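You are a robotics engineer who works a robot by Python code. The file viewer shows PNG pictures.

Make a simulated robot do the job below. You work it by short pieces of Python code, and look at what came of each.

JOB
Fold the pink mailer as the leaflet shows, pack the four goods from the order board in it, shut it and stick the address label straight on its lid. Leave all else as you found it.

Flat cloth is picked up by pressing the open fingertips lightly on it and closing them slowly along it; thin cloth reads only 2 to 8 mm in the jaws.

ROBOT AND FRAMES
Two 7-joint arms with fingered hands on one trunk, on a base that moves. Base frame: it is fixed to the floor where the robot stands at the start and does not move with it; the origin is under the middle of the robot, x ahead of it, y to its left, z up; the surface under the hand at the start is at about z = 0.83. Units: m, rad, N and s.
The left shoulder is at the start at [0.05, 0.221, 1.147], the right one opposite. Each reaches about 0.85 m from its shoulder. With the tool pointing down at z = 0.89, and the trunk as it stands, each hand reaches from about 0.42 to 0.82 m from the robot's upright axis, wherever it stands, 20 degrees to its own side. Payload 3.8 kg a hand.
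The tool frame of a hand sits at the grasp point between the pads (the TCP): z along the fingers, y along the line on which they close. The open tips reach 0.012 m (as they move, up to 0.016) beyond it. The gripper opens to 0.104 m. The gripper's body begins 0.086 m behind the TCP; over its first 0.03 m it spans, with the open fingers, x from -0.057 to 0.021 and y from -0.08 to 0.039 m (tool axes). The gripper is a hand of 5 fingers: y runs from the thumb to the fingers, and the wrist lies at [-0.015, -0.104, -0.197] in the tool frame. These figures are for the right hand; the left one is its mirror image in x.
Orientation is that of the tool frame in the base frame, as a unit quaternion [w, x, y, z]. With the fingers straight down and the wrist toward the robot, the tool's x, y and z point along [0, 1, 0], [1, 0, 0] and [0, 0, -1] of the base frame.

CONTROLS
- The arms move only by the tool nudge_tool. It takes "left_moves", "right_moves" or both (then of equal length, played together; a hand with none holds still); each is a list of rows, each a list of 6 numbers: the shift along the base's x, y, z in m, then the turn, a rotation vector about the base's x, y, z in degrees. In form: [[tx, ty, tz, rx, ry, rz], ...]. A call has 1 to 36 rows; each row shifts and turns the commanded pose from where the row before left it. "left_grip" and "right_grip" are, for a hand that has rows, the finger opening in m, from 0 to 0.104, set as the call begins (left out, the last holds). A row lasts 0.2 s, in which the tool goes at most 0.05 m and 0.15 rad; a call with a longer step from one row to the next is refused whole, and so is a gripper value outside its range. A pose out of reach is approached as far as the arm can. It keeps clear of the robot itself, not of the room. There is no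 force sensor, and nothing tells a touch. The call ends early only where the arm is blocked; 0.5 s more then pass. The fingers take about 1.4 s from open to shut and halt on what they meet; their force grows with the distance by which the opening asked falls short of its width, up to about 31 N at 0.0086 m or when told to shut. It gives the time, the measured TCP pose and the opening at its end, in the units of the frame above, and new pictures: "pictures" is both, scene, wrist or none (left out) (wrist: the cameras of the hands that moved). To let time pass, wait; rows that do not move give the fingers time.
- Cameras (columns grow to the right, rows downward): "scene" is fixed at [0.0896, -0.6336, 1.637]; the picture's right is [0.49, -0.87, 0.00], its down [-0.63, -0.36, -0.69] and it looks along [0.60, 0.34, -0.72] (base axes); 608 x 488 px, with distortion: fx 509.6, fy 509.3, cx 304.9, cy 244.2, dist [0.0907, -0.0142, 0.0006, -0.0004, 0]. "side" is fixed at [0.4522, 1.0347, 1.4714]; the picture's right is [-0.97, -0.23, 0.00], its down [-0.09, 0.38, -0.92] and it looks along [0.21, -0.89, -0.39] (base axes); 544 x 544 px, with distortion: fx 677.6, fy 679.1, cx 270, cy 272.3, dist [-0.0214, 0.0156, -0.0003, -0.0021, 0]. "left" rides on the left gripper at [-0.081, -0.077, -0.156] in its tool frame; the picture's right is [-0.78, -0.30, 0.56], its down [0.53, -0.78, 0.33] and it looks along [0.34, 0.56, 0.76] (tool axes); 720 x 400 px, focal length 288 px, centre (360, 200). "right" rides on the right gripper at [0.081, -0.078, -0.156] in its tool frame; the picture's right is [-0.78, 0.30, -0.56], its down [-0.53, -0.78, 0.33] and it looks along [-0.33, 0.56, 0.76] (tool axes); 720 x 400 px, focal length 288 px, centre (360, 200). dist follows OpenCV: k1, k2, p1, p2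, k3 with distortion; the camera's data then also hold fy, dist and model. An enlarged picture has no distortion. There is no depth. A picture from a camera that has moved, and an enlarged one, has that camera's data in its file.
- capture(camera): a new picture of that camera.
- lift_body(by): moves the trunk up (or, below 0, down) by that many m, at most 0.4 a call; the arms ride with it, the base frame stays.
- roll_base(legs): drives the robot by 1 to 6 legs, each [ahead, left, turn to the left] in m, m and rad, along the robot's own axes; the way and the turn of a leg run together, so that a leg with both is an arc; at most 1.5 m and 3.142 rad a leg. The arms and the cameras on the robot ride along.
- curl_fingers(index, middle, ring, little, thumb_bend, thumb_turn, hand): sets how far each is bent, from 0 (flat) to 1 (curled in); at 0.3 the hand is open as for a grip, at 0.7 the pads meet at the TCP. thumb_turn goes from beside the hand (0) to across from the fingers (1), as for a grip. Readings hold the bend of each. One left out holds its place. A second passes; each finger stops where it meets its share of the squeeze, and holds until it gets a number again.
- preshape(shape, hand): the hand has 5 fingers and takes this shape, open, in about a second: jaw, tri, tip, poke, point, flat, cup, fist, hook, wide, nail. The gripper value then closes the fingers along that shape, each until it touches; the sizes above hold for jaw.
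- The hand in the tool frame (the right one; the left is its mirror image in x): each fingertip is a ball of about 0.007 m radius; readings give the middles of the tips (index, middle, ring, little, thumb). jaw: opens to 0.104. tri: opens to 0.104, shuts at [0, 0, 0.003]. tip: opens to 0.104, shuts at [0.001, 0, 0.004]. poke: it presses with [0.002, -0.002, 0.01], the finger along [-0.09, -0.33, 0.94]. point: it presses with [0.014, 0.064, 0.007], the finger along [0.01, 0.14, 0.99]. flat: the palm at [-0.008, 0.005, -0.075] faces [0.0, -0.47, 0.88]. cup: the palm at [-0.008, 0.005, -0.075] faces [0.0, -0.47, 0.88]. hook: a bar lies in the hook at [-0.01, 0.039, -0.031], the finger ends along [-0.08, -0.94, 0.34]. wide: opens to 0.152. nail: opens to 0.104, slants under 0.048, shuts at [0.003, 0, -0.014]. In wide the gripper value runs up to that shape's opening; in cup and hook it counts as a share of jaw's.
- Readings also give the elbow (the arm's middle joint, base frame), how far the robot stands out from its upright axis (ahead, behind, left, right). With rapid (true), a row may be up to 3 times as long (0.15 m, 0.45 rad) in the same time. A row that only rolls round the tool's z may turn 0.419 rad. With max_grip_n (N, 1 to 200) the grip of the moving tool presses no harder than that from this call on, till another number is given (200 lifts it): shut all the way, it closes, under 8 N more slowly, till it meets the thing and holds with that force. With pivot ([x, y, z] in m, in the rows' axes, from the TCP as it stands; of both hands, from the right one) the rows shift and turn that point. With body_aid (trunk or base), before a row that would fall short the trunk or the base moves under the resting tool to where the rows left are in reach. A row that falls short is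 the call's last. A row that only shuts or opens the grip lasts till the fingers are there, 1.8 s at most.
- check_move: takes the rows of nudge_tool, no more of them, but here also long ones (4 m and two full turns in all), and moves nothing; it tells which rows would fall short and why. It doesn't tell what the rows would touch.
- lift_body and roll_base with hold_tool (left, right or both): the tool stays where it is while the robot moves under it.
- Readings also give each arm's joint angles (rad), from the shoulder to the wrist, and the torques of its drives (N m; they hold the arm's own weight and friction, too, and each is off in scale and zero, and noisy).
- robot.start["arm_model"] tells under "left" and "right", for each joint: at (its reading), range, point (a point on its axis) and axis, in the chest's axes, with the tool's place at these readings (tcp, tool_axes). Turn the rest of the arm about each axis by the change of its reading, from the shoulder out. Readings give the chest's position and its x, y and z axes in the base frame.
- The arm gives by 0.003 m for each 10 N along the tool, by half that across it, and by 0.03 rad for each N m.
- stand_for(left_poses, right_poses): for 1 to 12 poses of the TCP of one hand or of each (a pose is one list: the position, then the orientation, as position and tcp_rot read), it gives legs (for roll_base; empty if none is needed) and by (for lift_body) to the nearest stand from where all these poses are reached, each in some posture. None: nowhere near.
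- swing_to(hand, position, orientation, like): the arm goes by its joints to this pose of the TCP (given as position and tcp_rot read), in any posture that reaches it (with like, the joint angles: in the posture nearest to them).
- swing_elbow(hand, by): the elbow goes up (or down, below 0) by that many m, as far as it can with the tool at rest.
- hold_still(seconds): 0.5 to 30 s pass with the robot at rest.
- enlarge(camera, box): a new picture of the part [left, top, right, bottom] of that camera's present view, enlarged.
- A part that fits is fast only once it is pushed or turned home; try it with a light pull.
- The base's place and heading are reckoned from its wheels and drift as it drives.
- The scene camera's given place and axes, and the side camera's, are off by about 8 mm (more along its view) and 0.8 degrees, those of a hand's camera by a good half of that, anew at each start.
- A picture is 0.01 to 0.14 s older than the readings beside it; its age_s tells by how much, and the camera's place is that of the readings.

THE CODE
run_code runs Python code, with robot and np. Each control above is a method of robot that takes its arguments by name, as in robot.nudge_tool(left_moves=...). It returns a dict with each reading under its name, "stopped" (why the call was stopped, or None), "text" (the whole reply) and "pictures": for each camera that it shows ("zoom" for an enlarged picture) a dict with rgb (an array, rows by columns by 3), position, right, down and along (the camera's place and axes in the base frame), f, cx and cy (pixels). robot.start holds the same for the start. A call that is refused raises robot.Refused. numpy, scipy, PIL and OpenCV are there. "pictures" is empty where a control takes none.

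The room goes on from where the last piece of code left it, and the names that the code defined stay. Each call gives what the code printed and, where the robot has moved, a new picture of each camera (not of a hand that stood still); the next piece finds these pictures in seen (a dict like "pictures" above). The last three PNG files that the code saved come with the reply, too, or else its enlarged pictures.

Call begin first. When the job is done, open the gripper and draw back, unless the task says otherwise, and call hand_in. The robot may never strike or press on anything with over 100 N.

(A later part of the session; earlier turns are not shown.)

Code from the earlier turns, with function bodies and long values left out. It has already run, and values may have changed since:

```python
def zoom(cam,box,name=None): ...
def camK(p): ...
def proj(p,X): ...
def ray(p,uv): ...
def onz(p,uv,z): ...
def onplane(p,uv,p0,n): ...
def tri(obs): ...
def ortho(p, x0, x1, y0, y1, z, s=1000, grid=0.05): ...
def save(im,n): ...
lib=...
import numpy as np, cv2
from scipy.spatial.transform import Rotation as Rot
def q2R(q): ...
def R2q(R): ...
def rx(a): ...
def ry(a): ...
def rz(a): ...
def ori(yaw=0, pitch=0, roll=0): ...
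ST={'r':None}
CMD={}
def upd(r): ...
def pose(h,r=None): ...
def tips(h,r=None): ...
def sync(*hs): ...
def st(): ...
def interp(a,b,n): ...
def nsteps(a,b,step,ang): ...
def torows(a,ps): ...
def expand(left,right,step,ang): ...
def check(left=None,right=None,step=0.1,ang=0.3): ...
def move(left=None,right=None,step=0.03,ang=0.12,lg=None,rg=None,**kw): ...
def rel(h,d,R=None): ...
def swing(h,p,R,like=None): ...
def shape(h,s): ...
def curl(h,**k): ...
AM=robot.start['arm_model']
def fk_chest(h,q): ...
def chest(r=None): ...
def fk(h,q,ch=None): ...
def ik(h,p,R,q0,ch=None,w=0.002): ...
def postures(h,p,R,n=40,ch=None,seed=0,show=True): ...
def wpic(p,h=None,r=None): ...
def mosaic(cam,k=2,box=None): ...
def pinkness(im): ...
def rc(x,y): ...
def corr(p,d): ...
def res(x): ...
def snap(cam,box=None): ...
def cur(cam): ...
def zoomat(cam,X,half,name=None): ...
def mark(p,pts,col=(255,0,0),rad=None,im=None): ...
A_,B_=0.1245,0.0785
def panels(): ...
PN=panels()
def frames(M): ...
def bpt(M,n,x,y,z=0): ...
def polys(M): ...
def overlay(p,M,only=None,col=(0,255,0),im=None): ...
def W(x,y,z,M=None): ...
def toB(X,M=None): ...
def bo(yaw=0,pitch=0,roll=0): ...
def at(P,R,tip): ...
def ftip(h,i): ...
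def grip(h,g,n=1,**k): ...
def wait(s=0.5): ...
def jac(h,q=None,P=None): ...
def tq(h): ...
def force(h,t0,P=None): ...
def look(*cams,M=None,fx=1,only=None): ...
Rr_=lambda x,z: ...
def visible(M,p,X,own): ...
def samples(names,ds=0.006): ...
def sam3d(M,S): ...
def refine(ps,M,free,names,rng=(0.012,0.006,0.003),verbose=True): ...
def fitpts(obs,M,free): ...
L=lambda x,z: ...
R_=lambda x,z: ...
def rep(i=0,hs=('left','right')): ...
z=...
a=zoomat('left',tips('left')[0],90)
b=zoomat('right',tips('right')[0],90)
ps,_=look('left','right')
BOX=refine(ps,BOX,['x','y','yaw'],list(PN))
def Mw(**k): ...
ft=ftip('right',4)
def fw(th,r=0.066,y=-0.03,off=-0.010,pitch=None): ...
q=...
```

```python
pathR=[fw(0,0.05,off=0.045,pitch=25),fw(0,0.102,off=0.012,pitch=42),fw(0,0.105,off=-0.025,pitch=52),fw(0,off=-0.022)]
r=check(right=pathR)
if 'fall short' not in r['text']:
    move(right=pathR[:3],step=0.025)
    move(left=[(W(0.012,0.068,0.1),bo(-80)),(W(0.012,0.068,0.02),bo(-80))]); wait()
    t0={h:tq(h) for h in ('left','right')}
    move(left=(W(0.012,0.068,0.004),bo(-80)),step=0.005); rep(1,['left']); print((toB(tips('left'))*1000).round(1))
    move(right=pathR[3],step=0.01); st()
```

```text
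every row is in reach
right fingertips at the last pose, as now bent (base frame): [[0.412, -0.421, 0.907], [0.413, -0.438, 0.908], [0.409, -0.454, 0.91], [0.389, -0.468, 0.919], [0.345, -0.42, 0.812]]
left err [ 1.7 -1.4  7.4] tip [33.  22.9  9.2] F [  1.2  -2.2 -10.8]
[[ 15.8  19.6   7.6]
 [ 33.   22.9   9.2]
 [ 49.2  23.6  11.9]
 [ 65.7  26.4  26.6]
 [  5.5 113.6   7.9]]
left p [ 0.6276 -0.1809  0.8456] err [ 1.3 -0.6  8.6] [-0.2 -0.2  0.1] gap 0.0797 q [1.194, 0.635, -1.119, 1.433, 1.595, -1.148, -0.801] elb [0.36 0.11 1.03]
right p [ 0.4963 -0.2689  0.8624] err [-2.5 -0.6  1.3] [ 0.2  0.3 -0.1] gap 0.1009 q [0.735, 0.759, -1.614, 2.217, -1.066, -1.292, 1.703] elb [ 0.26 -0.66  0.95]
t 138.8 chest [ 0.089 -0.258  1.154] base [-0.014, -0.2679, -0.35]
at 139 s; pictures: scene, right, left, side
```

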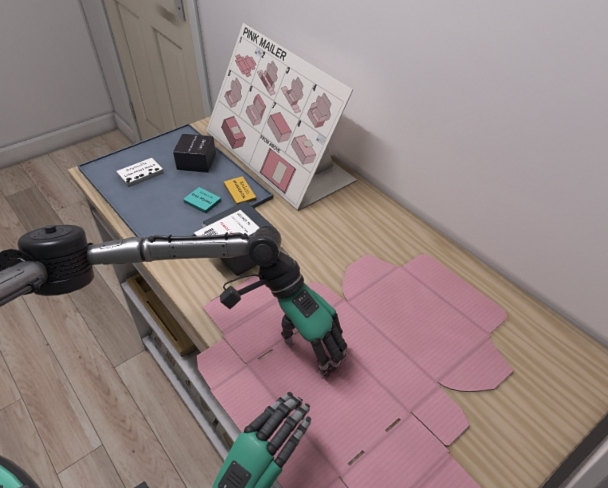

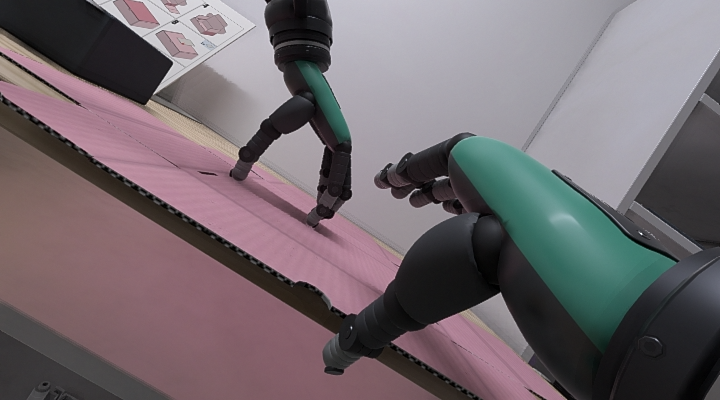

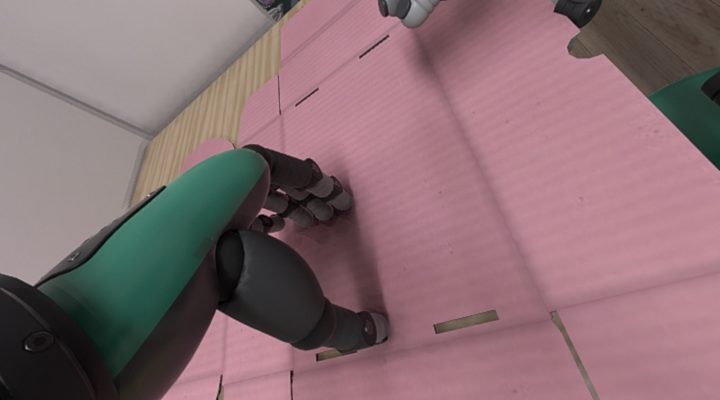

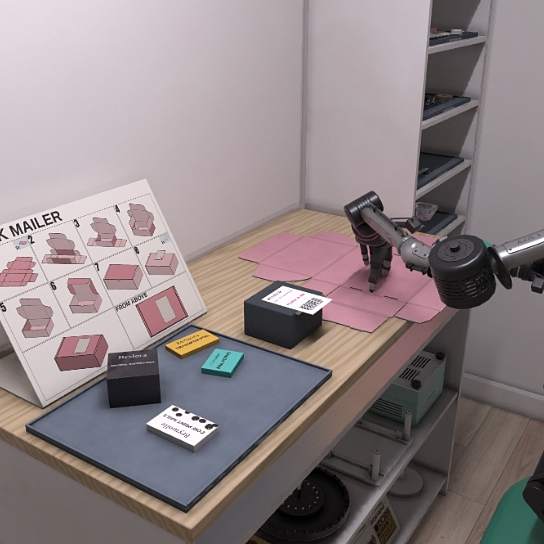

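```python
t0['right']=tq('right')
move(right=[fw(t,off=-0.012) for t in (0,10,20,30,40,50)],step=0.008); rep(4); 
ps,_=look('left','right','scene','side'); M=refine(ps,Mw(F=50),['x','y','yaw','F'],['F','FL','FR','base','SL','SR','L','T'])
save(np.vstack([overlay(p,M) for p in ps[:2]]),'a.png')
```

```text
left err [ 1.5 -2.9 10.4] tip [  5.5 109.9  11.3] F [ -0.2   2.4 -15.5]
right err [ 0.3 -1.3  0. ] tip [-131.1  -31.5   45.4] F [4.5 4.2 0.9]
{'x': 0.6173, 'y': -0.2486, 'yaw': 0.6, 'F': 45.9} n 482 med 0.87
at 144 s; pictures: scene, right, side, a.png
```

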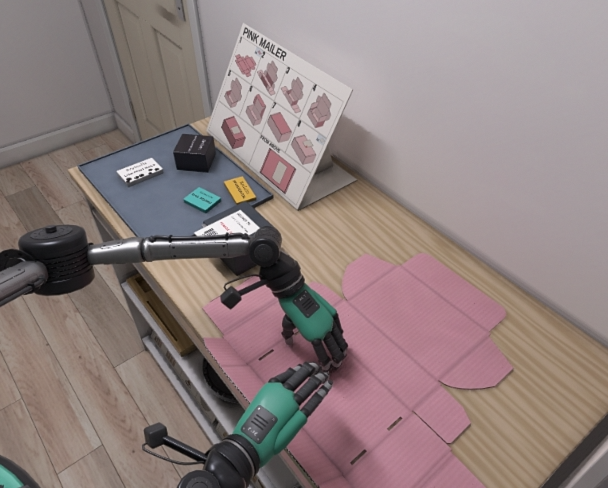

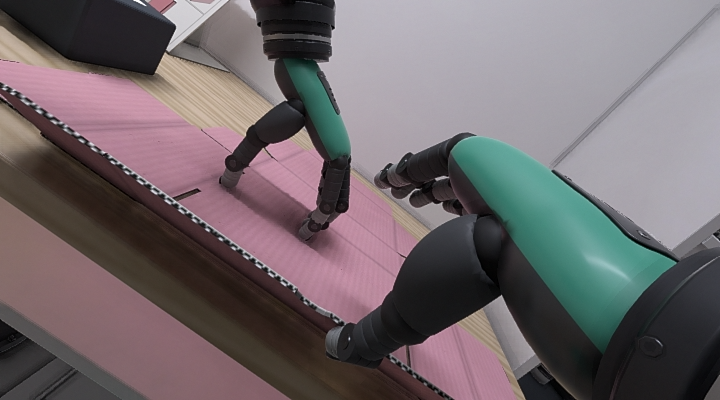

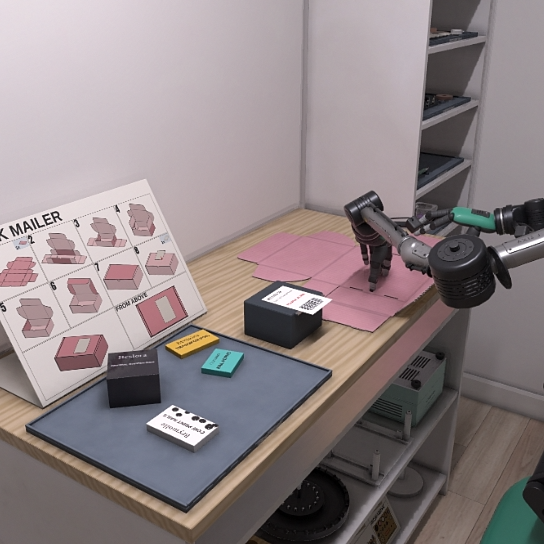

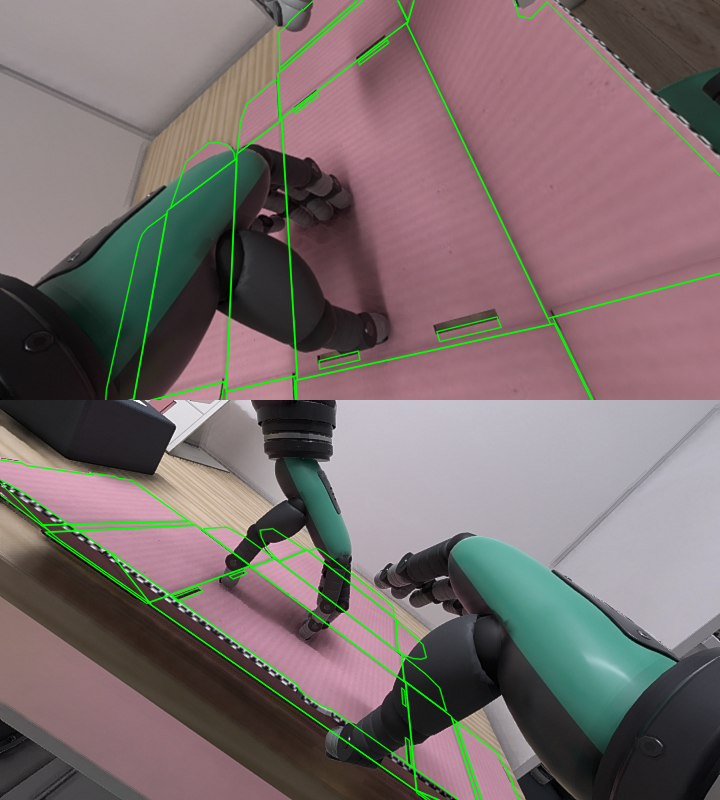

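```python
move(right=[fw(t,off=-0.014) for t in (40,30,20,10,0)],step=0.01); wait(1); rep(4)
ps,_=look('left','right','scene','side')
save(np.vstack([overlay(p,dict(M,F=25)) for p in ps[:2]]),'a.png')
```

```text
left err [ 1.4 -1.4  7.3] tip [  5.5 111.4   7.9] F [ -0.7   2.2 -12.4]
right err [-0.3 -2.1  2. ] tip [-146.6  -31.3  -12. ] F [-3.6 -0.2 -0.2]
at 153 s; pictures: scene, right, side, a.png
```

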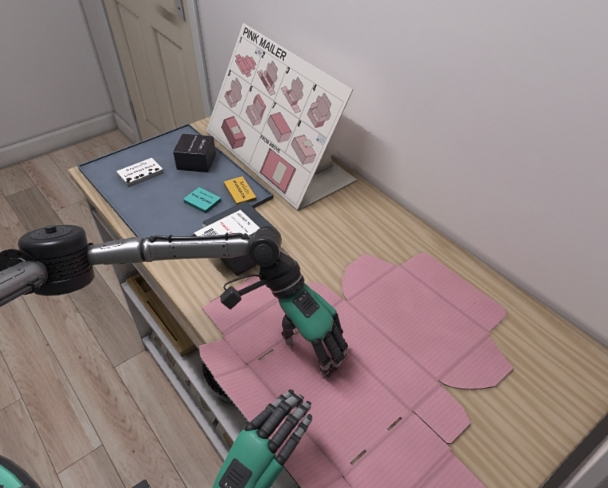

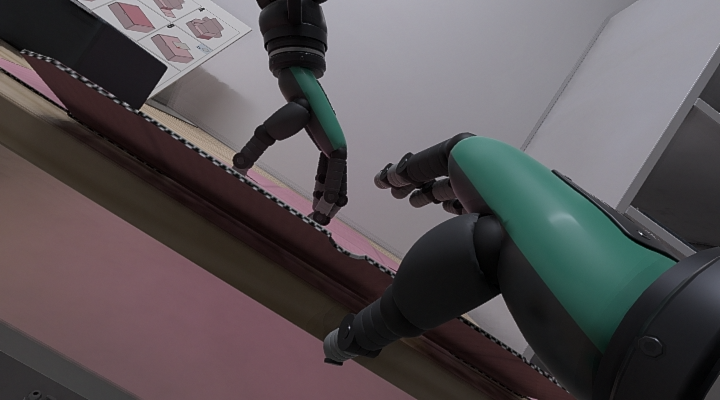

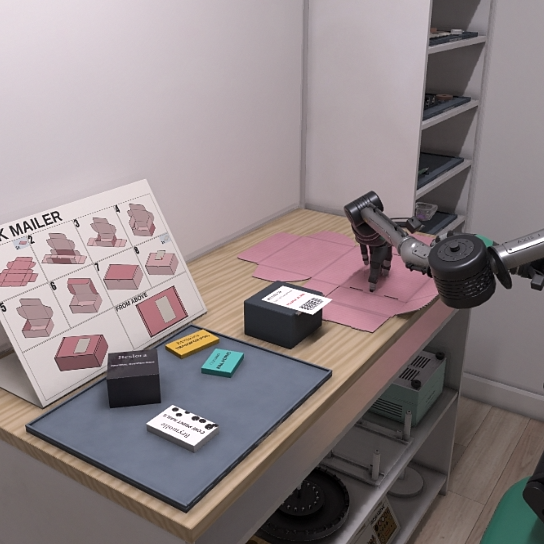

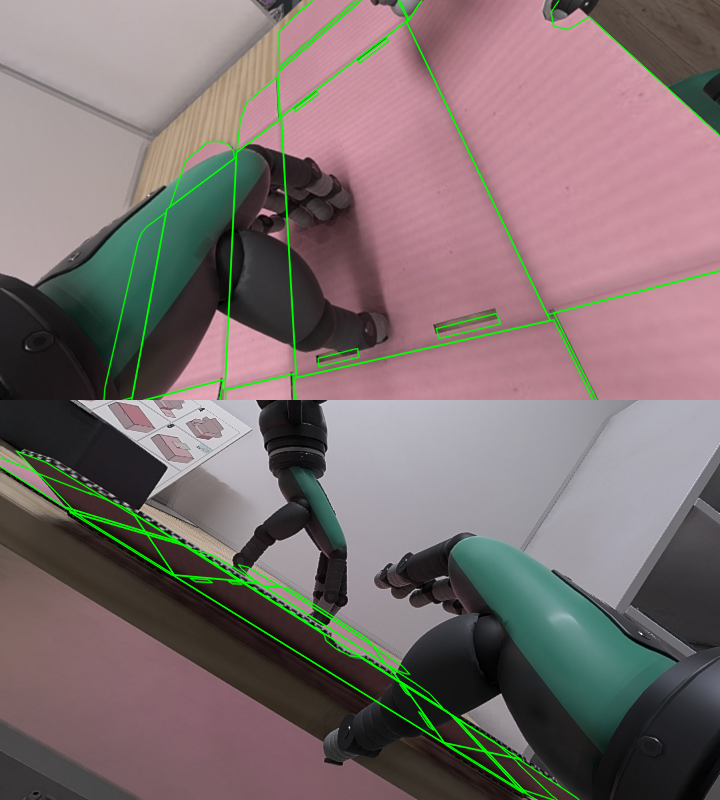

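```python
lib4=r'''
from scipy.optimize import brentq
MCP=np.array([[0.008,0.033,-0.088],[-0.011,0.036,-0.086],[-0.029,0.032,-0.088],[-0.045,0.024,-0.092],[0.004,-0.030,-0.103]])
LEN=[(0.044,0.029,0.019),(0.047,0.031,0.019),(0.045,0.029,0.019),(0.036,0.024,0.018),(0.048,0.039,0.022)]
FN=['index','middle','ring','little','thumb']
def chain(i,tip):
    b=MCP[i]; d=tip-b; D=np.linalg.norm(d); e1=d/D; l=LEN[i]
    if i<4: e2=np.cross(e1,[1.,0,0]); ks=(1,0.75)
    else:
        e2=np.array([0.02,-0.09,-0.05])-b*0; e2=np.array([0.15+8*max(tip[0],0),-1,0.]); e2=e2-e1*(e2@e1); ks=(0.12,1)
    e2=e2/np.linalg.norm(e2)
    def pts(a):
        an=np.array([0,-ks[0]*a,-(ks[0]+ks[1])*a]); return np.cumsum(np.array(l)[:,None]*np.c_[np.cos(an),np.sin(an)],0)
    f=lambda a: np.linalg.norm(pts(a)[-1])-D
    hi=1.9
    a=0 if f(0)<=0 else (hi if f(hi)>0 else brentq(f,0,hi))
    P=pts(a); t=np.arctan2(P[-1,1],P[-1,0]); c,s=np.cos(-t),np.sin(-t); P=P@np.array([[c,s],[-s,c]]); P*=D/P[-1,0]
    return np.vstack([b,b+P[:,:1]*e1+P[:,1:]*e2])
def seg(a,b,r0,r1,name,ds=0.007):
    n=max(2,int(np.linalg.norm(np.array(b)-a)/ds)+1)
    return [(np.array(a)+(np.array(b)-a)*t,r0+(r1-r0)*t,name) for t in np.linspace(0,1,n)]
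_HC={}
def handsph(h,ft):
    key=(h,np.round(np.array(ft),3).tobytes())
    if key in _HC: return _HC[key]
    m=np.array([-1,1,1]) if h=='left' else np.ones(3); ft=np.array(ft)*m; S=[]
    for i in range(5):
        c=chain(i,ft[i]); rr=(0.010,0.009,0.008,0.007) if i<4 else (0.016,0.012,0.0095,0.008)
        for k in range(3): S+=seg(c[k],c[k+1],rr[k],rr[k+1],FN[i]+str(k))
    for x in (0.004,-0.016,-0.038):
        S+=seg((x,0.022,-0.094),(-0.015+(x+0.016)*0.6,-0.045,-0.128),0.016,0.022,'palm',0.014)
    S+=seg((-0.015,-0.066,-0.147),(-0.015,-0.104,-0.197),0.036,0.042,'wrist',0.02)
    S+=seg((0.083,-0.082,-0.161),(0.090,-0.094,-0.176),0.024,0.024,'camera',0.02)
    S+=seg((0.085,-0.094,-0.176),(0.02,-0.11,-0.2),0.008,0.008,'bracket',0.015)
    _HC[key]=(np.array([s[0]*m for s in S]),np.array([s[1] for s in S]),[s[2] for s in S]); return _HC[key]
def handw(h,P,ft=None,q=None):
    C,r,n=handsph(h,ST['r'][h+'_fingertips'] if ft is None else ft); C=C@P[1].T+P[0]
    if q is not None:
        _,_,pts,axs=fk(h,q); S=seg(pts[5]-axs[5]*0.02,pts[5]+axs[5]*0.02,0.043,0.043,'j6',0.02)+seg(pts[5],pts[4],0.035,0.04,'forearm',0.03)+seg(pts[3],pts[3],0.065,0.065,'elbow')
        C=np.vstack([C,[s[0] for s in S]]); r=np.r_[r,[s[1] for s in S]]; n=n+[s[2] for s in S]
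    return C,r,n
def polyd(P2,poly):
    poly=np.array(poly); a=poly; b=np.roll(poly,-1,0); d=b-a
    w=P2[:,None]-a[None]; t=np.clip((w*d).sum(2)/(d*d).sum(1),0,1); dist=np.linalg.norm(w-t[...,None]*d,axis=2).min(1)
    with np.errstate(all='ignore'): cr=((a[:,1]>P2[:,1:])!=(b[:,1]>P2[:,1:]))&(P2[:,:1]<d[:,0]*(P2[:,1:]-a[:,1])/d[:,1]+a[:,0])
    return np.where(cr.sum(1)%2==1,0,dist)
ZT=0.8305
ENV={'table':((0.501,-0.565,0.2),(1.08,0.62,ZT)),'shelf':((0.66,-1.0,0),(1.1,-0.578,2.0)),'wall':((1.085,-1,0),(1.2,1,2)),'disp':((0.625,0.048,0.8),(0.765,0.17,0.905)),'label':((0.60,0.06,0.895),(0.7,0.16,0.905)),'leaflet':((0.865,0.115,0.8),(1.08,0.62,1.15))}
def dists(H,M=None,other=None):
    C,r,n=H; out={}
    if M is not None:
        for k,(R,t) in frames(M).items():
            X=(C-t)@R; out[k]=np.hypot(polyd(X[:,:2],PN[k][3]),X[:,2]+0.0013)-0.0013-r
    for k,(lo,hi) in ENV.items():
        q=np.maximum(np.array(lo)-C,C-np.array(hi)); out[k]=np.linalg.norm(np.maximum(q,0),axis=1)+np.minimum(q.max(1),0)-r
    if other is not None: out['other']=(np.linalg.norm(C[:,None]-other[0][None],axis=2)-other[1]).min(1)-r
    return out
def clear(H,M=None,other=None,thr=0.012,top=5):
    o=[]; n=np.array(H[2])
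    for k,d in dists(H,M,other).items():
        seenp=set()
        for i in np.argsort(d):
            if d[i]>=thr: break
            g=n[i].rstrip('012')
            if g not in seenp: seenp.add(g); o.append((d[i],k,n[i]))
    o.sort(); return ' '.join('%s/%s:%.0f'%(k,p,d*1000) for d,k,p in o[:top])
def nowhand(h): return handw(h,pose(h),q=ST['r'][h+'_joint angles'])
def drawhand(p,H,im=None,col=(255,255,0)):
    im=p['rgb'].copy() if im is None else im
    m=np.zeros(im.shape[:2],np.uint8)
    for c,r in zip(H[0],H[1]):
        d=(c-p['position'])@p['along']
        if d>0.06: uv=proj(p,c); cv2.circle(m,(int(uv[0]),int(uv[1])),int(r*p['f']/d),255,-1)
    im[cv2.morphologyEx(m,cv2.MORPH_GRADIENT,np.ones((2,2),np.uint8))>0]=col; return im
def vcam(c,t,f=900,w=520,h=440):
    c=np.array(c,float); a=np.array(t)-c; a/=np.linalg.norm(a); up=np.array([0,0,1.]) if abs(a[2])<0.98 else np.array([1.,0,0])
    r=np.cross(a,up); r/=np.linalg.norm(r); return dict(position=c,along=a,right=r,down=np.cross(a,r),f=f,cx=w/2,cy=h/2,rgb=np.full((h,w,3),255,np.uint8))
def render(M,Hs,c,t=None,f=900):
    p=vcam(c,W(0,0,0.09,M) if t is None else t,f); im=p['rgb']; h,w=im.shape[:2]; zb=np.full((h,w),9.)
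    uu,vv=np.meshgrid(np.arange(w),np.arange(h)); D=((uu-p['cx'])/f)[...,None]*p['right']+((vv-p['cy'])/f)[...,None]*p['down']+p['along']
    def poly(V,col):
        uv=proj(p,V)
        if np.abs(uv).max()>9000: return
        m=np.zeros((h,w),np.uint8); cv2.fillPoly(m,[np.round(uv).astype(np.int32)],1); cv2.polylines(m,[np.round(uv).astype(np.int32)],True,2)
        n=np.cross(V[1]-V[0],V[-1]-V[0]); n/=np.linalg.norm(n)+1e-12
        with np.errstate(all='ignore'): z=((V[0]-p['position'])@n)/(D@n)
        k=(m>0)&(z<zb+0.0005)&(z>0); zb[k]=z[k]; im[k]=np.array(col)*(0.65+0.35*abs(n@[0.3,0.5,0.81])); im[k&(m==2)]=(60,0,30)
    for k in ('table','disp'):
        (a,b,c0),(d,e,g)=ENV[k]; poly(np.array([[a,b,g],[d,b,g],[d,e,g],[a,e,g]]),(220,200,160) if k=='table' else (90,90,120))
    for V in polys(M).values(): poly(V,(250,170,200))
    for H,col in zip(Hs,((60,200,140),(90,130,240))):
        for c,r in zip(H[0],H[1]):
            d=(c-p['position'])@p['along']; u,v=proj(p,c); R=r*f/d
            x0,x1,y0,y1=int(max(u-R,0)),int(min(u+R+1,w)),int(max(v-R,0)),int(min(v+R+1,h))
            if x1<=x0 or y1<=y0: continue
            q=1-((uu[y0:y1,x0:x1]-u)**2+(vv[y0:y1,x0:x1]-v)**2)/R**2; s=np.sqrt(np.maximum(q,0)); z=d-r*s; k=(q>0)&(z<zb[y0:y1,x0:x1])
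            zb[y0:y1,x0:x1][k]=z[k]; im[y0:y1,x0:x1][k]=np.array(col)*(0.45+0.55*s[k])[:,None]
    return im
def plan(h,items,ft=None,other=None,q=None,thr=0.01,top=4,quiet=False):
    q=np.array(ST['r'][h+'_joint angles']) if q is None else q; rg=np.array(AM[h]['range']); out=[]
    for lab,P,M in items:
        q,e=ik(h,P[0],P[1],q); mg=np.minimum(q-rg[:,0],rg[:,1]-q); H=handw(h,P,ft,q); out.append((q,H))
        if not quiet: print(lab,'e%.0f'%(e*1000),'j%d:%.2f'%(mg.argmin()+1,mg.min()),'elb',fk(h,q)[2][3].round(2),clear(H,M,other,thr,top))
    return out
'''
open('lib4.py','w').write(lib4); exec(lib4)
BOX=refine(ps,dict(M,F=25),['x','y','yaw','F'],['F','FL','FR','base','SL','SR','L','T','DL','DR'])
HL,HR=nowhand('left'),nowhand('right')
z=zoomat('scene',W(-0.08,0.05,0.1),150); save(cv2.resize(drawhand(z,HR,drawhand(z,HL)),None,fx=1.5,fy=1.5),'a.png')
save(np.vstack([drawhand(p,HR,drawhand(p,HL)) for p in ps[:2]]),'b.png')
z=zoomat('side',W(0,0.1,0.1),100); save(drawhand(z,HR,drawhand(z,HL)),'c.png')
print(clear(HL,BOX,HR),'|',clear(HR,BOX))
```

```text
{'x': 0.6175, 'y': -0.2497, 'yaw': 0.8, 'F': 28.3} n 645 med 0.95
base/index2:-1 base/thumb2:-0 base/middle2:1 table/index2:2 table/thumb2:2 |
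at 158 s; pictures: a.png, b.png, c.png
```

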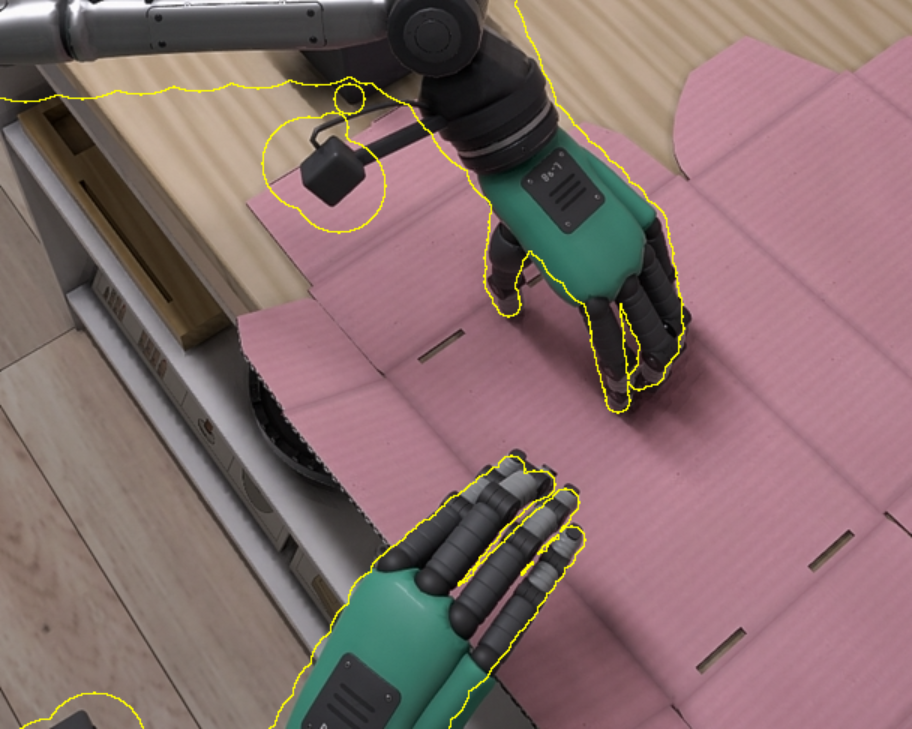

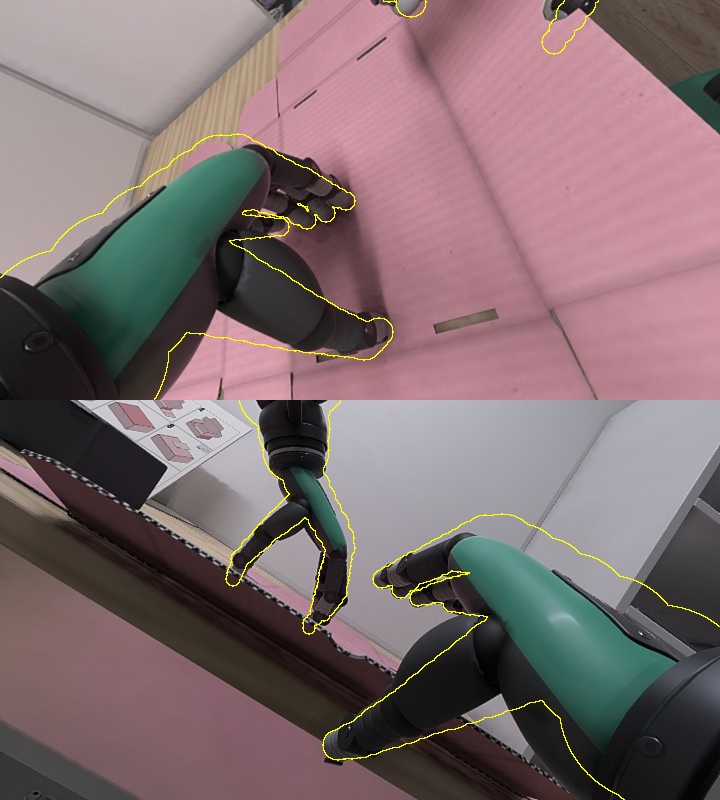

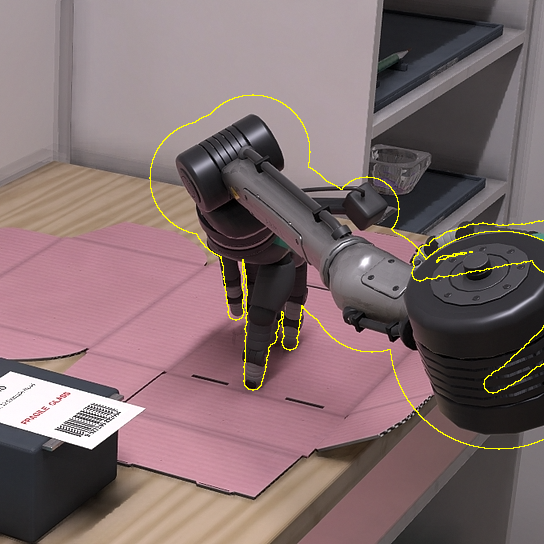

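```python
lib4=lib4.replace("[0.004,-0.030,-0.103]","[0.007,-0.021,-0.099]").replace("0.036,0.042,'wrist'","0.031,0.036,'wrist'").replace("S+=seg((0.083,-0.082,-0.161),(0.090,-0.094,-0.176),0.024,0.024","S+=seg((0.083,-0.082,-0.161),(0.085,-0.086,-0.166),0.019,0.019").replace("0.043,0.043,'j6'","0.033,0.033,'j6'").replace("0.035,0.04,'forearm'","0.024,0.03,'forearm'").replace("(x,0.022,-0.094),(-0.015+(x+0.016)*0.6,-0.045,-0.128),0.016,0.022","(x,0.022,-0.092),(-0.015+(x+0.016)*0.6,-0.047,-0.124),0.014,0.018")
open('lib4.py','w').write(lib4); exec(lib4)
def mir(h,ft): return np.array(ft)*([-1,1,1] if h=='left' else [1,1,1])
JO=[[0.006,0.059,0.003],[-0.011,0.059,0.004],[-0.028,0.06,0],[-0.043,0.057,-0.019],[0,-0.06,0.002]]
JC=[[0.006,0.007,0.004],[-0.011,0.007,0.004],[-0.027,0.008,0],[-0.042,0.01,-0.012],[0,-0.008,0.003]]
def jaw(h,g): return mir(h,np.array(JC)+(np.array(JO)-JC)*g/0.104)
BOX['F']=26
def tiltB(a,M=None):
    M=M or BOX; piv=W(B_,0,0,M); c=piv+rz(M['yaw'])@ry(a)@np.array([-B_,0,0])
    return dict(M,x=c[0],y=c[1],z=c[2],ty=a,B=M['B']+a)
def pinchF(M,r=0.060,y=-0.028,extra=0):
    return (bpt(M,'F',-B_-r,y,-0.0013),bo(0,90-M['F']-M.get('ty',0)+extra))
PLh=(W(0.108,0.03,0.011),bo(-92))
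o=plan('left',[(a,PLh,tiltB(a)) for a in (0,30,45,55)],ft=jaw('left',0.104),thr=0.03,top=7); HLh=o[0][1]
o=plan('right',[(a,pinchF(tiltB(a)),tiltB(a)) for a in (0,15,30,45,55)],ft=jaw('right',0.003),other=HLh,thr=0.03,top=6)
M=tiltB(55); save(np.hstack([render(M,[HLh,o[-1][1]],c) for c in [(0.0,-0.9,1.5),(0.6,0.9,1.2),(0.6,-0.25,2.1)]]),'a.png')
```

```text
0 e3 j4:0.18 elb [ 0.42 -0.07  1.1 ] B/middle2:0 B/index2:1 B/thumb2:1 table/middle2:2 table/index2:3 table/thumb2:3 B/ring2:4
30 e3 j4:0.16 elb [ 0.42 -0.07  1.1 ] B/middle2:0 B/thumb2:1 B/index2:1 table/middle2:2 table/index2:3 table/thumb2:3 B/ring2:4
45 e3 j4:0.16 elb [ 0.42 -0.07  1.1 ] B/middle2:0 B/index2:1 B/thumb2:1 table/middle2:2 table/index2:3 table/thumb2:3 B/ring2:4
55 e3 j4:0.16 elb [ 0.42 -0.07  1.1 ] FL/forearm:-1 B/middle2:0 B/index2:1 B/thumb2:1 table/middle2:2 table/index2:3 table/thumb2:3
0 e0 j6:0.43 elb [ 0.25 -0.62  0.92] F/middle2:0 F/thumb2:0 F/index2:0 F/ring2:1 F/little2:3 table/thumb2:17
15 e0 j4:0.19 elb [ 0.27 -0.63  0.94] F/index2:0 F/middle2:0 F/thumb2:0 F/ring2:1 F/little2:3
30 e0 j4:0.12 elb [ 0.3  -0.6   0.95] F/middle2:0 F/thumb2:0 F/index2:0 F/ring2:1 F/little2:3
45 e0 j6:0.19 elb [ 0.35 -0.57  0.97] F/middle2:0 F/index2:0 F/thumb2:0 F/ring2:1 F/little2:3
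55 e0 j6:0.12 elb [ 0.37 -0.54  1.  ] F/index2:0 F/thumb2:0 F/middle2:0 F/ring2:1 F/little2:3
at 158 s; pictures: a.png
```

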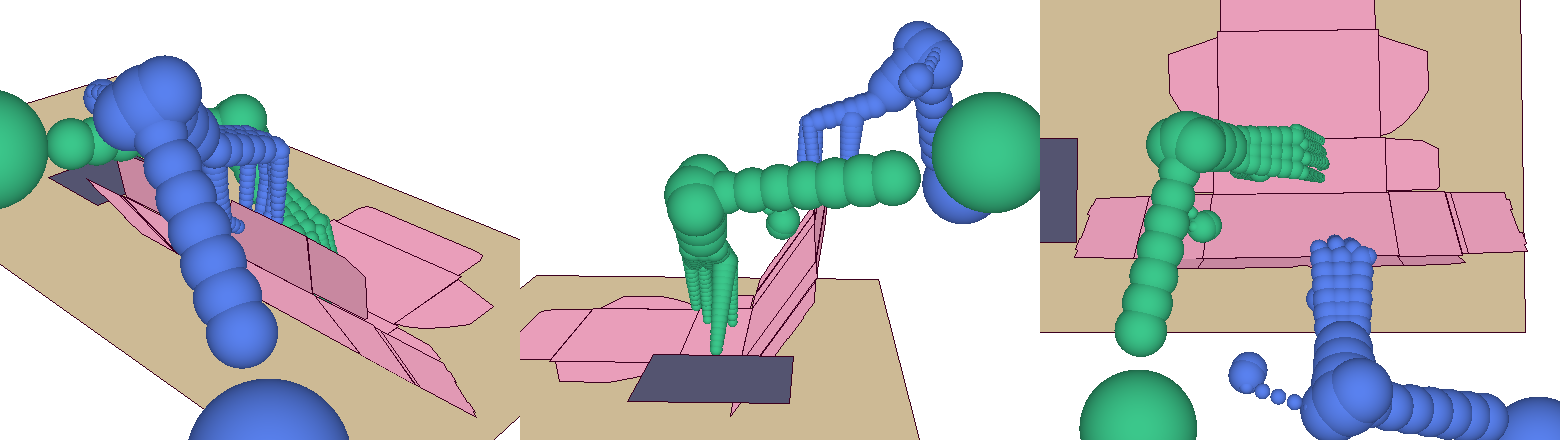

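```python
grip('right',0.05)
a=pinchF(BOX,0.115); b=pinchF(BOX)
plan('right',[(i,P,BOX) for i,P in enumerate(interp(CMD['right'],a,4)+interp(a,b,3))],thr=0.015)
PLh=(W(0.112,0.045,0.011),bo(-72))
o=plan('left',[(a,PLh,tiltB(a)) for a in (0,45,50)],ft=jaw('left',0.09),thr=0.05,top=14)
```

```text
0 e0 j4:0.29 elb [ 0.25 -0.65  0.95] F/thumb2:11
1 e0 j4:0.30 elb [ 0.25 -0.64  0.94] 
2 e0 j4:0.31 elb [ 0.24 -0.63  0.93] 
3 e0 j4:0.33 elb [ 0.23 -0.62  0.92] 
4 e0 j4:0.37 elb [ 0.24 -0.62  0.92] 
5 e0 j6:0.41 elb [ 0.24 -0.62  0.92] 
6 e0 j6:0.43 elb [ 0.25 -0.62  0.92] 
0 e0 j2:0.69 elb [0.4  0.02 1.06] B/middle2:0 B/thumb2:1 B/index2:1 table/middle2:2 table/thumb2:3 table/index2:3 B/ring2:4 L/ring2:4 table/ring2:6 base/thumb2:11 L/middle2:11 BL/thumb2:19 L/little2:22 B/little2:25
45 e0 j2:0.69 elb [0.4  0.02 1.06] B/middle2:0 B/thumb2:1 B/index2:1 table/middle2:2 table/thumb2:3 table/index2:3 B/ring2:4 L/ring2:4 table/ring2:6 L/middle2:11 base/thumb2:11 FL/forearm:18 BL/thumb2:19 L/little2:22
50 e0 j2:0.69 elb [0.4  0.02 1.06] B/middle2:0 B/thumb2:1 B/index2:1 table/middle2:2 table/thumb2:3 table/index2:3 B/ring2:4 L/ring2:4 table/ring2:6 FL/forearm:8 L/middle2:11 base/thumb2:11 BL/thumb2:19 F/camera:21
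at 162 s; pictures: scene, right, side
```

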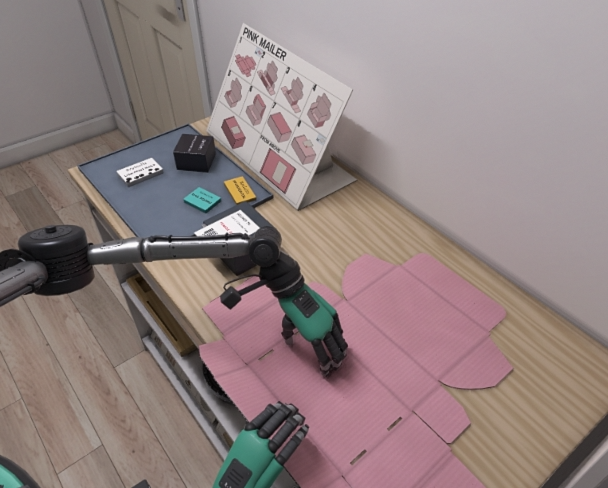

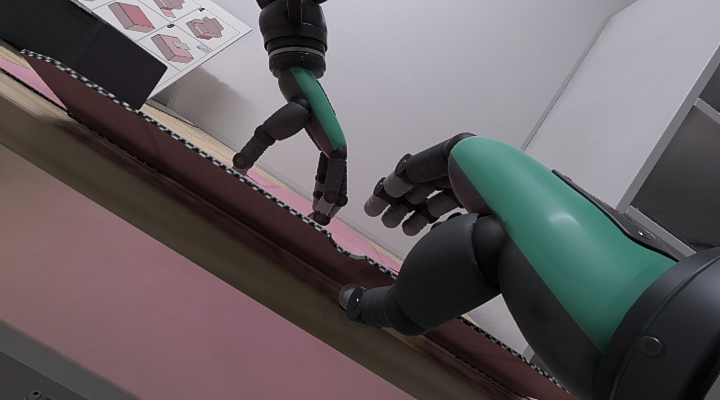

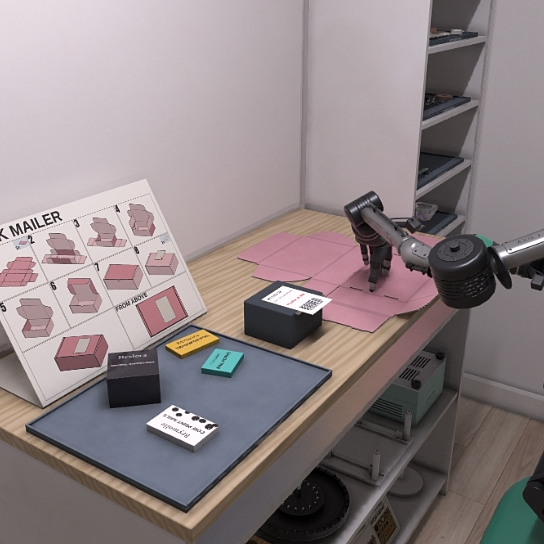

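```python
lib=lib.replace("def move(left=None,right=None,step=0.03,ang=0.12,lg=None,rg=None,**kw):","def move(left=None,right=None,step=0.03,ang=0.12,lg=None,rg=None,tol=0.025,**kw):").replace(">0.008 or Rot.from_matrix(pose(h)[1]@CMD[h][1].T).magnitude()>0.08",">tol or Rot.from_matrix(pose(h)[1]@CMD[h][1].T).magnitude()>0.15")
open('lib.py','w').write(lib)
src=lib[lib.index('def move('):lib.index('def rel(')]; exec(src)
move(right=[a,b],step=0.012); grip('right',0.0); print(ST['r']['right_finger_gap'],ST['r']['right_fingertips'])
move(left=rel('left',(0,0,0.04)),step=0.01)
PL=lambda z:(W(0.099,0.06,z),bo(-80))
move(left=PL(0.04))
upd(robot.swing_elbow(hand='left',by=0.07)); st()
ps,_=look('left','right')
M=refine(ps,BOX,['x','y','yaw','F'],['F','FL','FR','base','SL','SR','L','T','DL','DR'])
save(np.vstack([overlay(p,M) for p in ps[:2]]),'a.png')
o=plan('left',[(a,PL(0.011),tiltB(a)) for a in (45,50)],thr=0.03,top=14)
```

```text
0.0 [[0.0053, 0.0019, 0.0043], [-0.011, 0.0033, 0.0031], [-0.0289, 0.0027, 0.0012], [-0.0427, 0.0022, -0.0125], [0.0002, -0.009, 0.0024]]
left p [ 0.7174 -0.1892  0.8747] err [ 1.7 -0.8  1.7] [ 0.1  0.1 -0.1] gap 0.0832 q [1.689, 0.37, -1.812, 0.864, 2.304, -1.016, -1.122] elb [0.42 0.04 1.13]
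right p [ 0.4848 -0.2806  0.8588] err [-0.1 -1.2  0.7] [-0.1 -0.   0.2] gap 0.0 q [0.613, 0.604, -1.62, 2.059, -1.318, -1.562, 1.693] elb [ 0.25 -0.62  0.92]
t 170.8 chest [ 0.091 -0.258  1.152] base [-0.014, -0.2679, -0.35]
{'x': 0.6179, 'y': -0.2527, 'yaw': -0.3, 'F': 21.3} n 142 med 0.37
45 e0 j5:0.56 elb [0.41 0.04 1.12] B/index2:-1 B/thumb2:0 B/middle2:1 table/index2:2 table/thumb2:3 table/middle2:3 B/ring2:4 table/ring2:6 base/thumb2:8 BL/thumb2:8 SL/thumb2:14 L/ring2:16 base/index2:16 B/little2:18
50 e0 j5:0.56 elb [0.41 0.04 1.12] B/index2:-1 B/thumb2:0 B/middle2:1 table/index2:2 table/thumb2:3 table/middle2:3 B/ring2:4 table/ring2:6 base/thumb2:8 BL/thumb2:8 SL/thumb2:15 L/ring2:16 base/index2:16 FL/camera:17
at 171 s; pictures: scene, right, left, side, a.png
```

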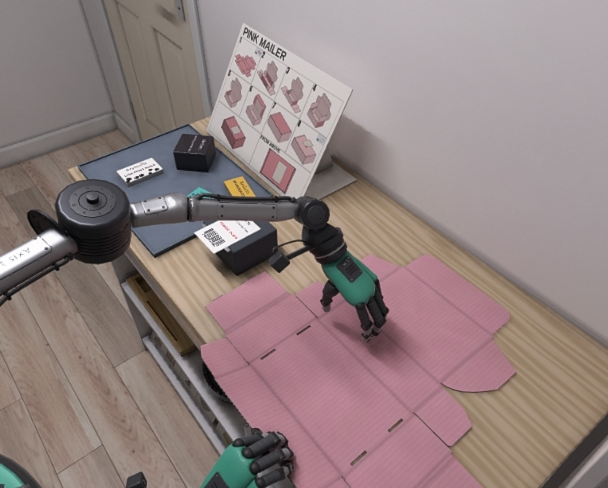

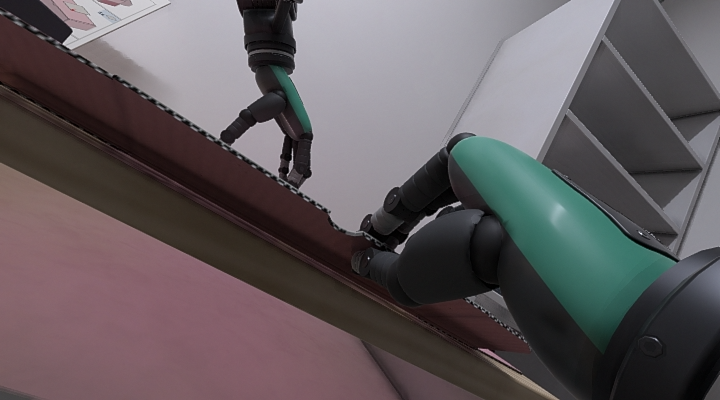

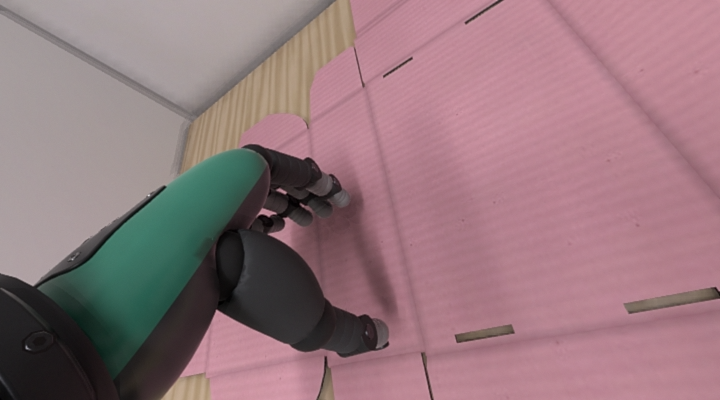

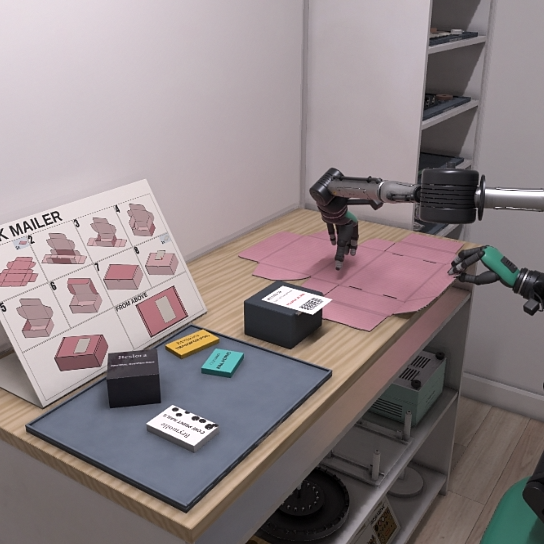

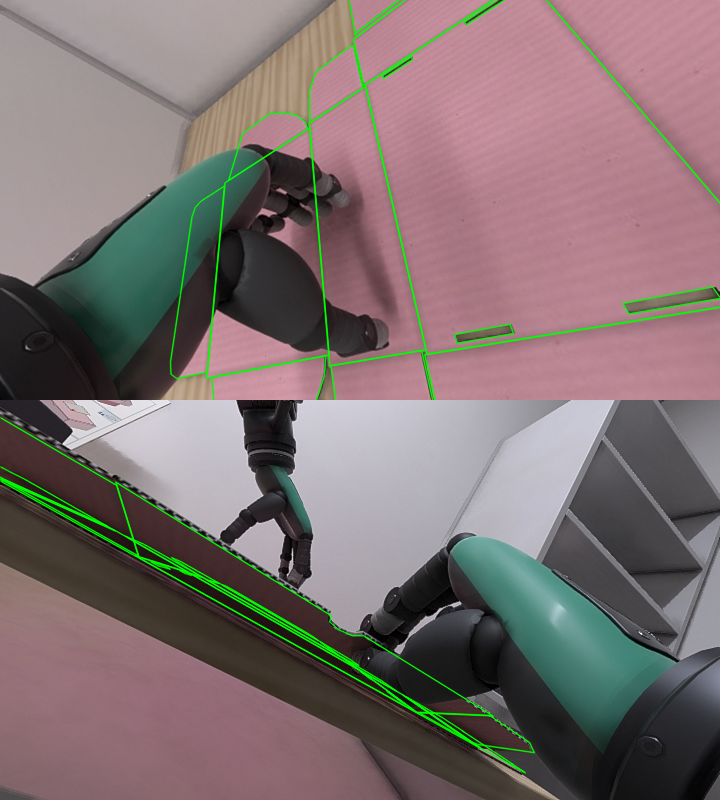

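```python
BOX=dict(M,F=24)
move(left=PL(0.02),step=0.01); t0={h:tq(h) for h in ('left','right')}
move(left=PL(-0.003),step=0.004); rep(0,['left'])
def rotabout(P,piv,ax,deg):
    R=Rot.from_rotvec(np.array(ax,float)/np.linalg.norm(ax)*np.radians(deg)).as_matrix(); return (piv+R@(P[0]-piv),R@P[1])
P0=CMD['right']; piv=W(B_,0,0); ay=rz(BOX['yaw'])@np.array([0,1,0.])
move(right=[rotabout(P0,piv,ay,a) for a in range(5,26,5)],step=0.008); rep(0)
ps,ims=look('left','right',M=tiltB(25)); save(np.vstack(ims),'a.png')
```

```text
left err [ 0.6 -1.8 13.9] tip [102.4  10.5   7.3] F [  2.5  -1.9 -18.1]
left err [ 0.5 -0.5 13.9] tip [100.7  11.8   6.7] F [  2.4  -3.7 -19.1]
right err [-1.  -1.7 -1.8] tip [-98.6 -22.8 109.4] F [1.8 1.1 4.2]
at 177 s; pictures: scene, right, left, side, a.png
```

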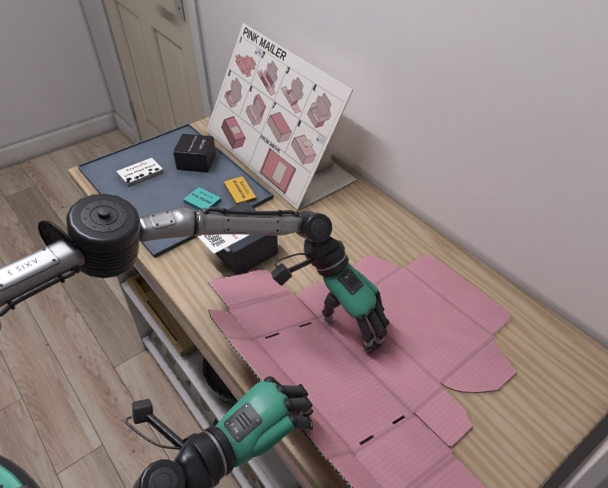

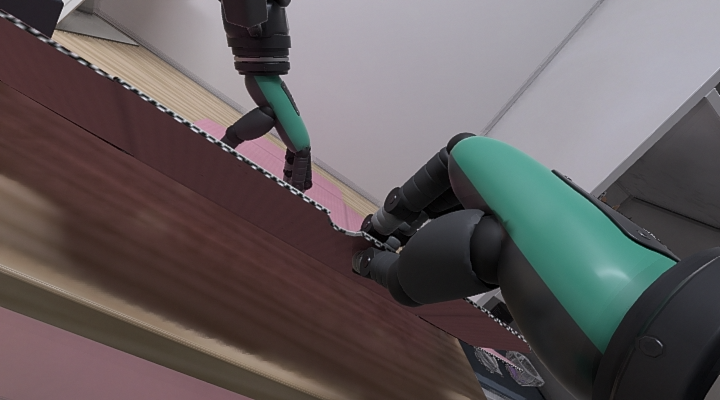

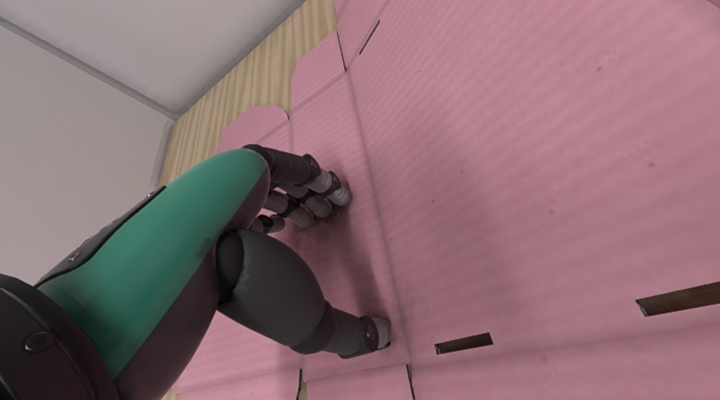

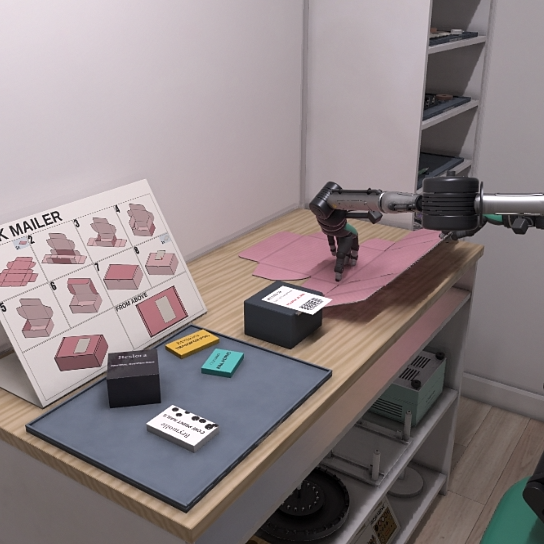

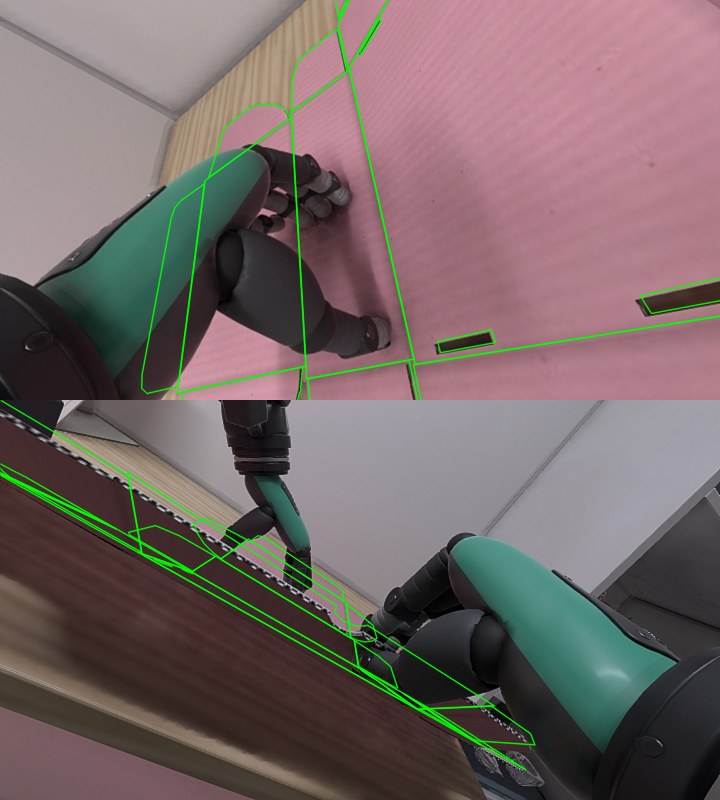

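```python
move(right=[rotabout(P0,piv,ay,a) for a in (30,35,40,45,49,52)],step=0.008); rep(0); st()
ps,ims=look('left','scene',M=tiltB(52)); save(ims[0],'a.png'); save(ims[1],'b.png')
wait(1.0)
move(right=[rotabout(P0,piv,ay,a) for a in (47,42,37,33)],step=0.008); rep(0)
```

```text
left err [ 2.5 -1.9 14.4] tip [103.1  10.3   7.3] F [  1.3  -2.9 -20.2]
right err [ 0.3  0.4 -0.5] tip [-27.4 -19.4 178.6] F [-0.4  0.9  9.8]
left p [ 0.7197 -0.1952  0.8444] err [ 2.5 -1.9 14.4] [-0.5 -0.3  0.3] gap 0.0806 q [1.63, 0.318, -1.817, 0.777, 2.337, -0.997, -1.203] elb [0.41 0.03 1.12]
right p [ 0.5863 -0.2795  1.0145] err [ 0.3  0.4 -0.5] [ 0.2 -0.   0. ] gap 0.0 q [1.009, 0.283, -0.791, 2.091, 0.23, -1.874, 0.887] elb [ 0.36 -0.54  0.98]
t 180.7 chest [ 0.09  -0.258  1.153] base [-0.014, -0.2679, -0.35]
left err [ 2.1 -1.9 14.4] tip [102.6  10.4   7.3] F [  1.2  -2.2 -20.3]
right err [-1.2  0.6  0.2] tip [-81.4 -19.2 135. ] F [ 2.5 -0.1  2.6]
at 184 s; pictures: scene, right, side, a.png, b.png
```

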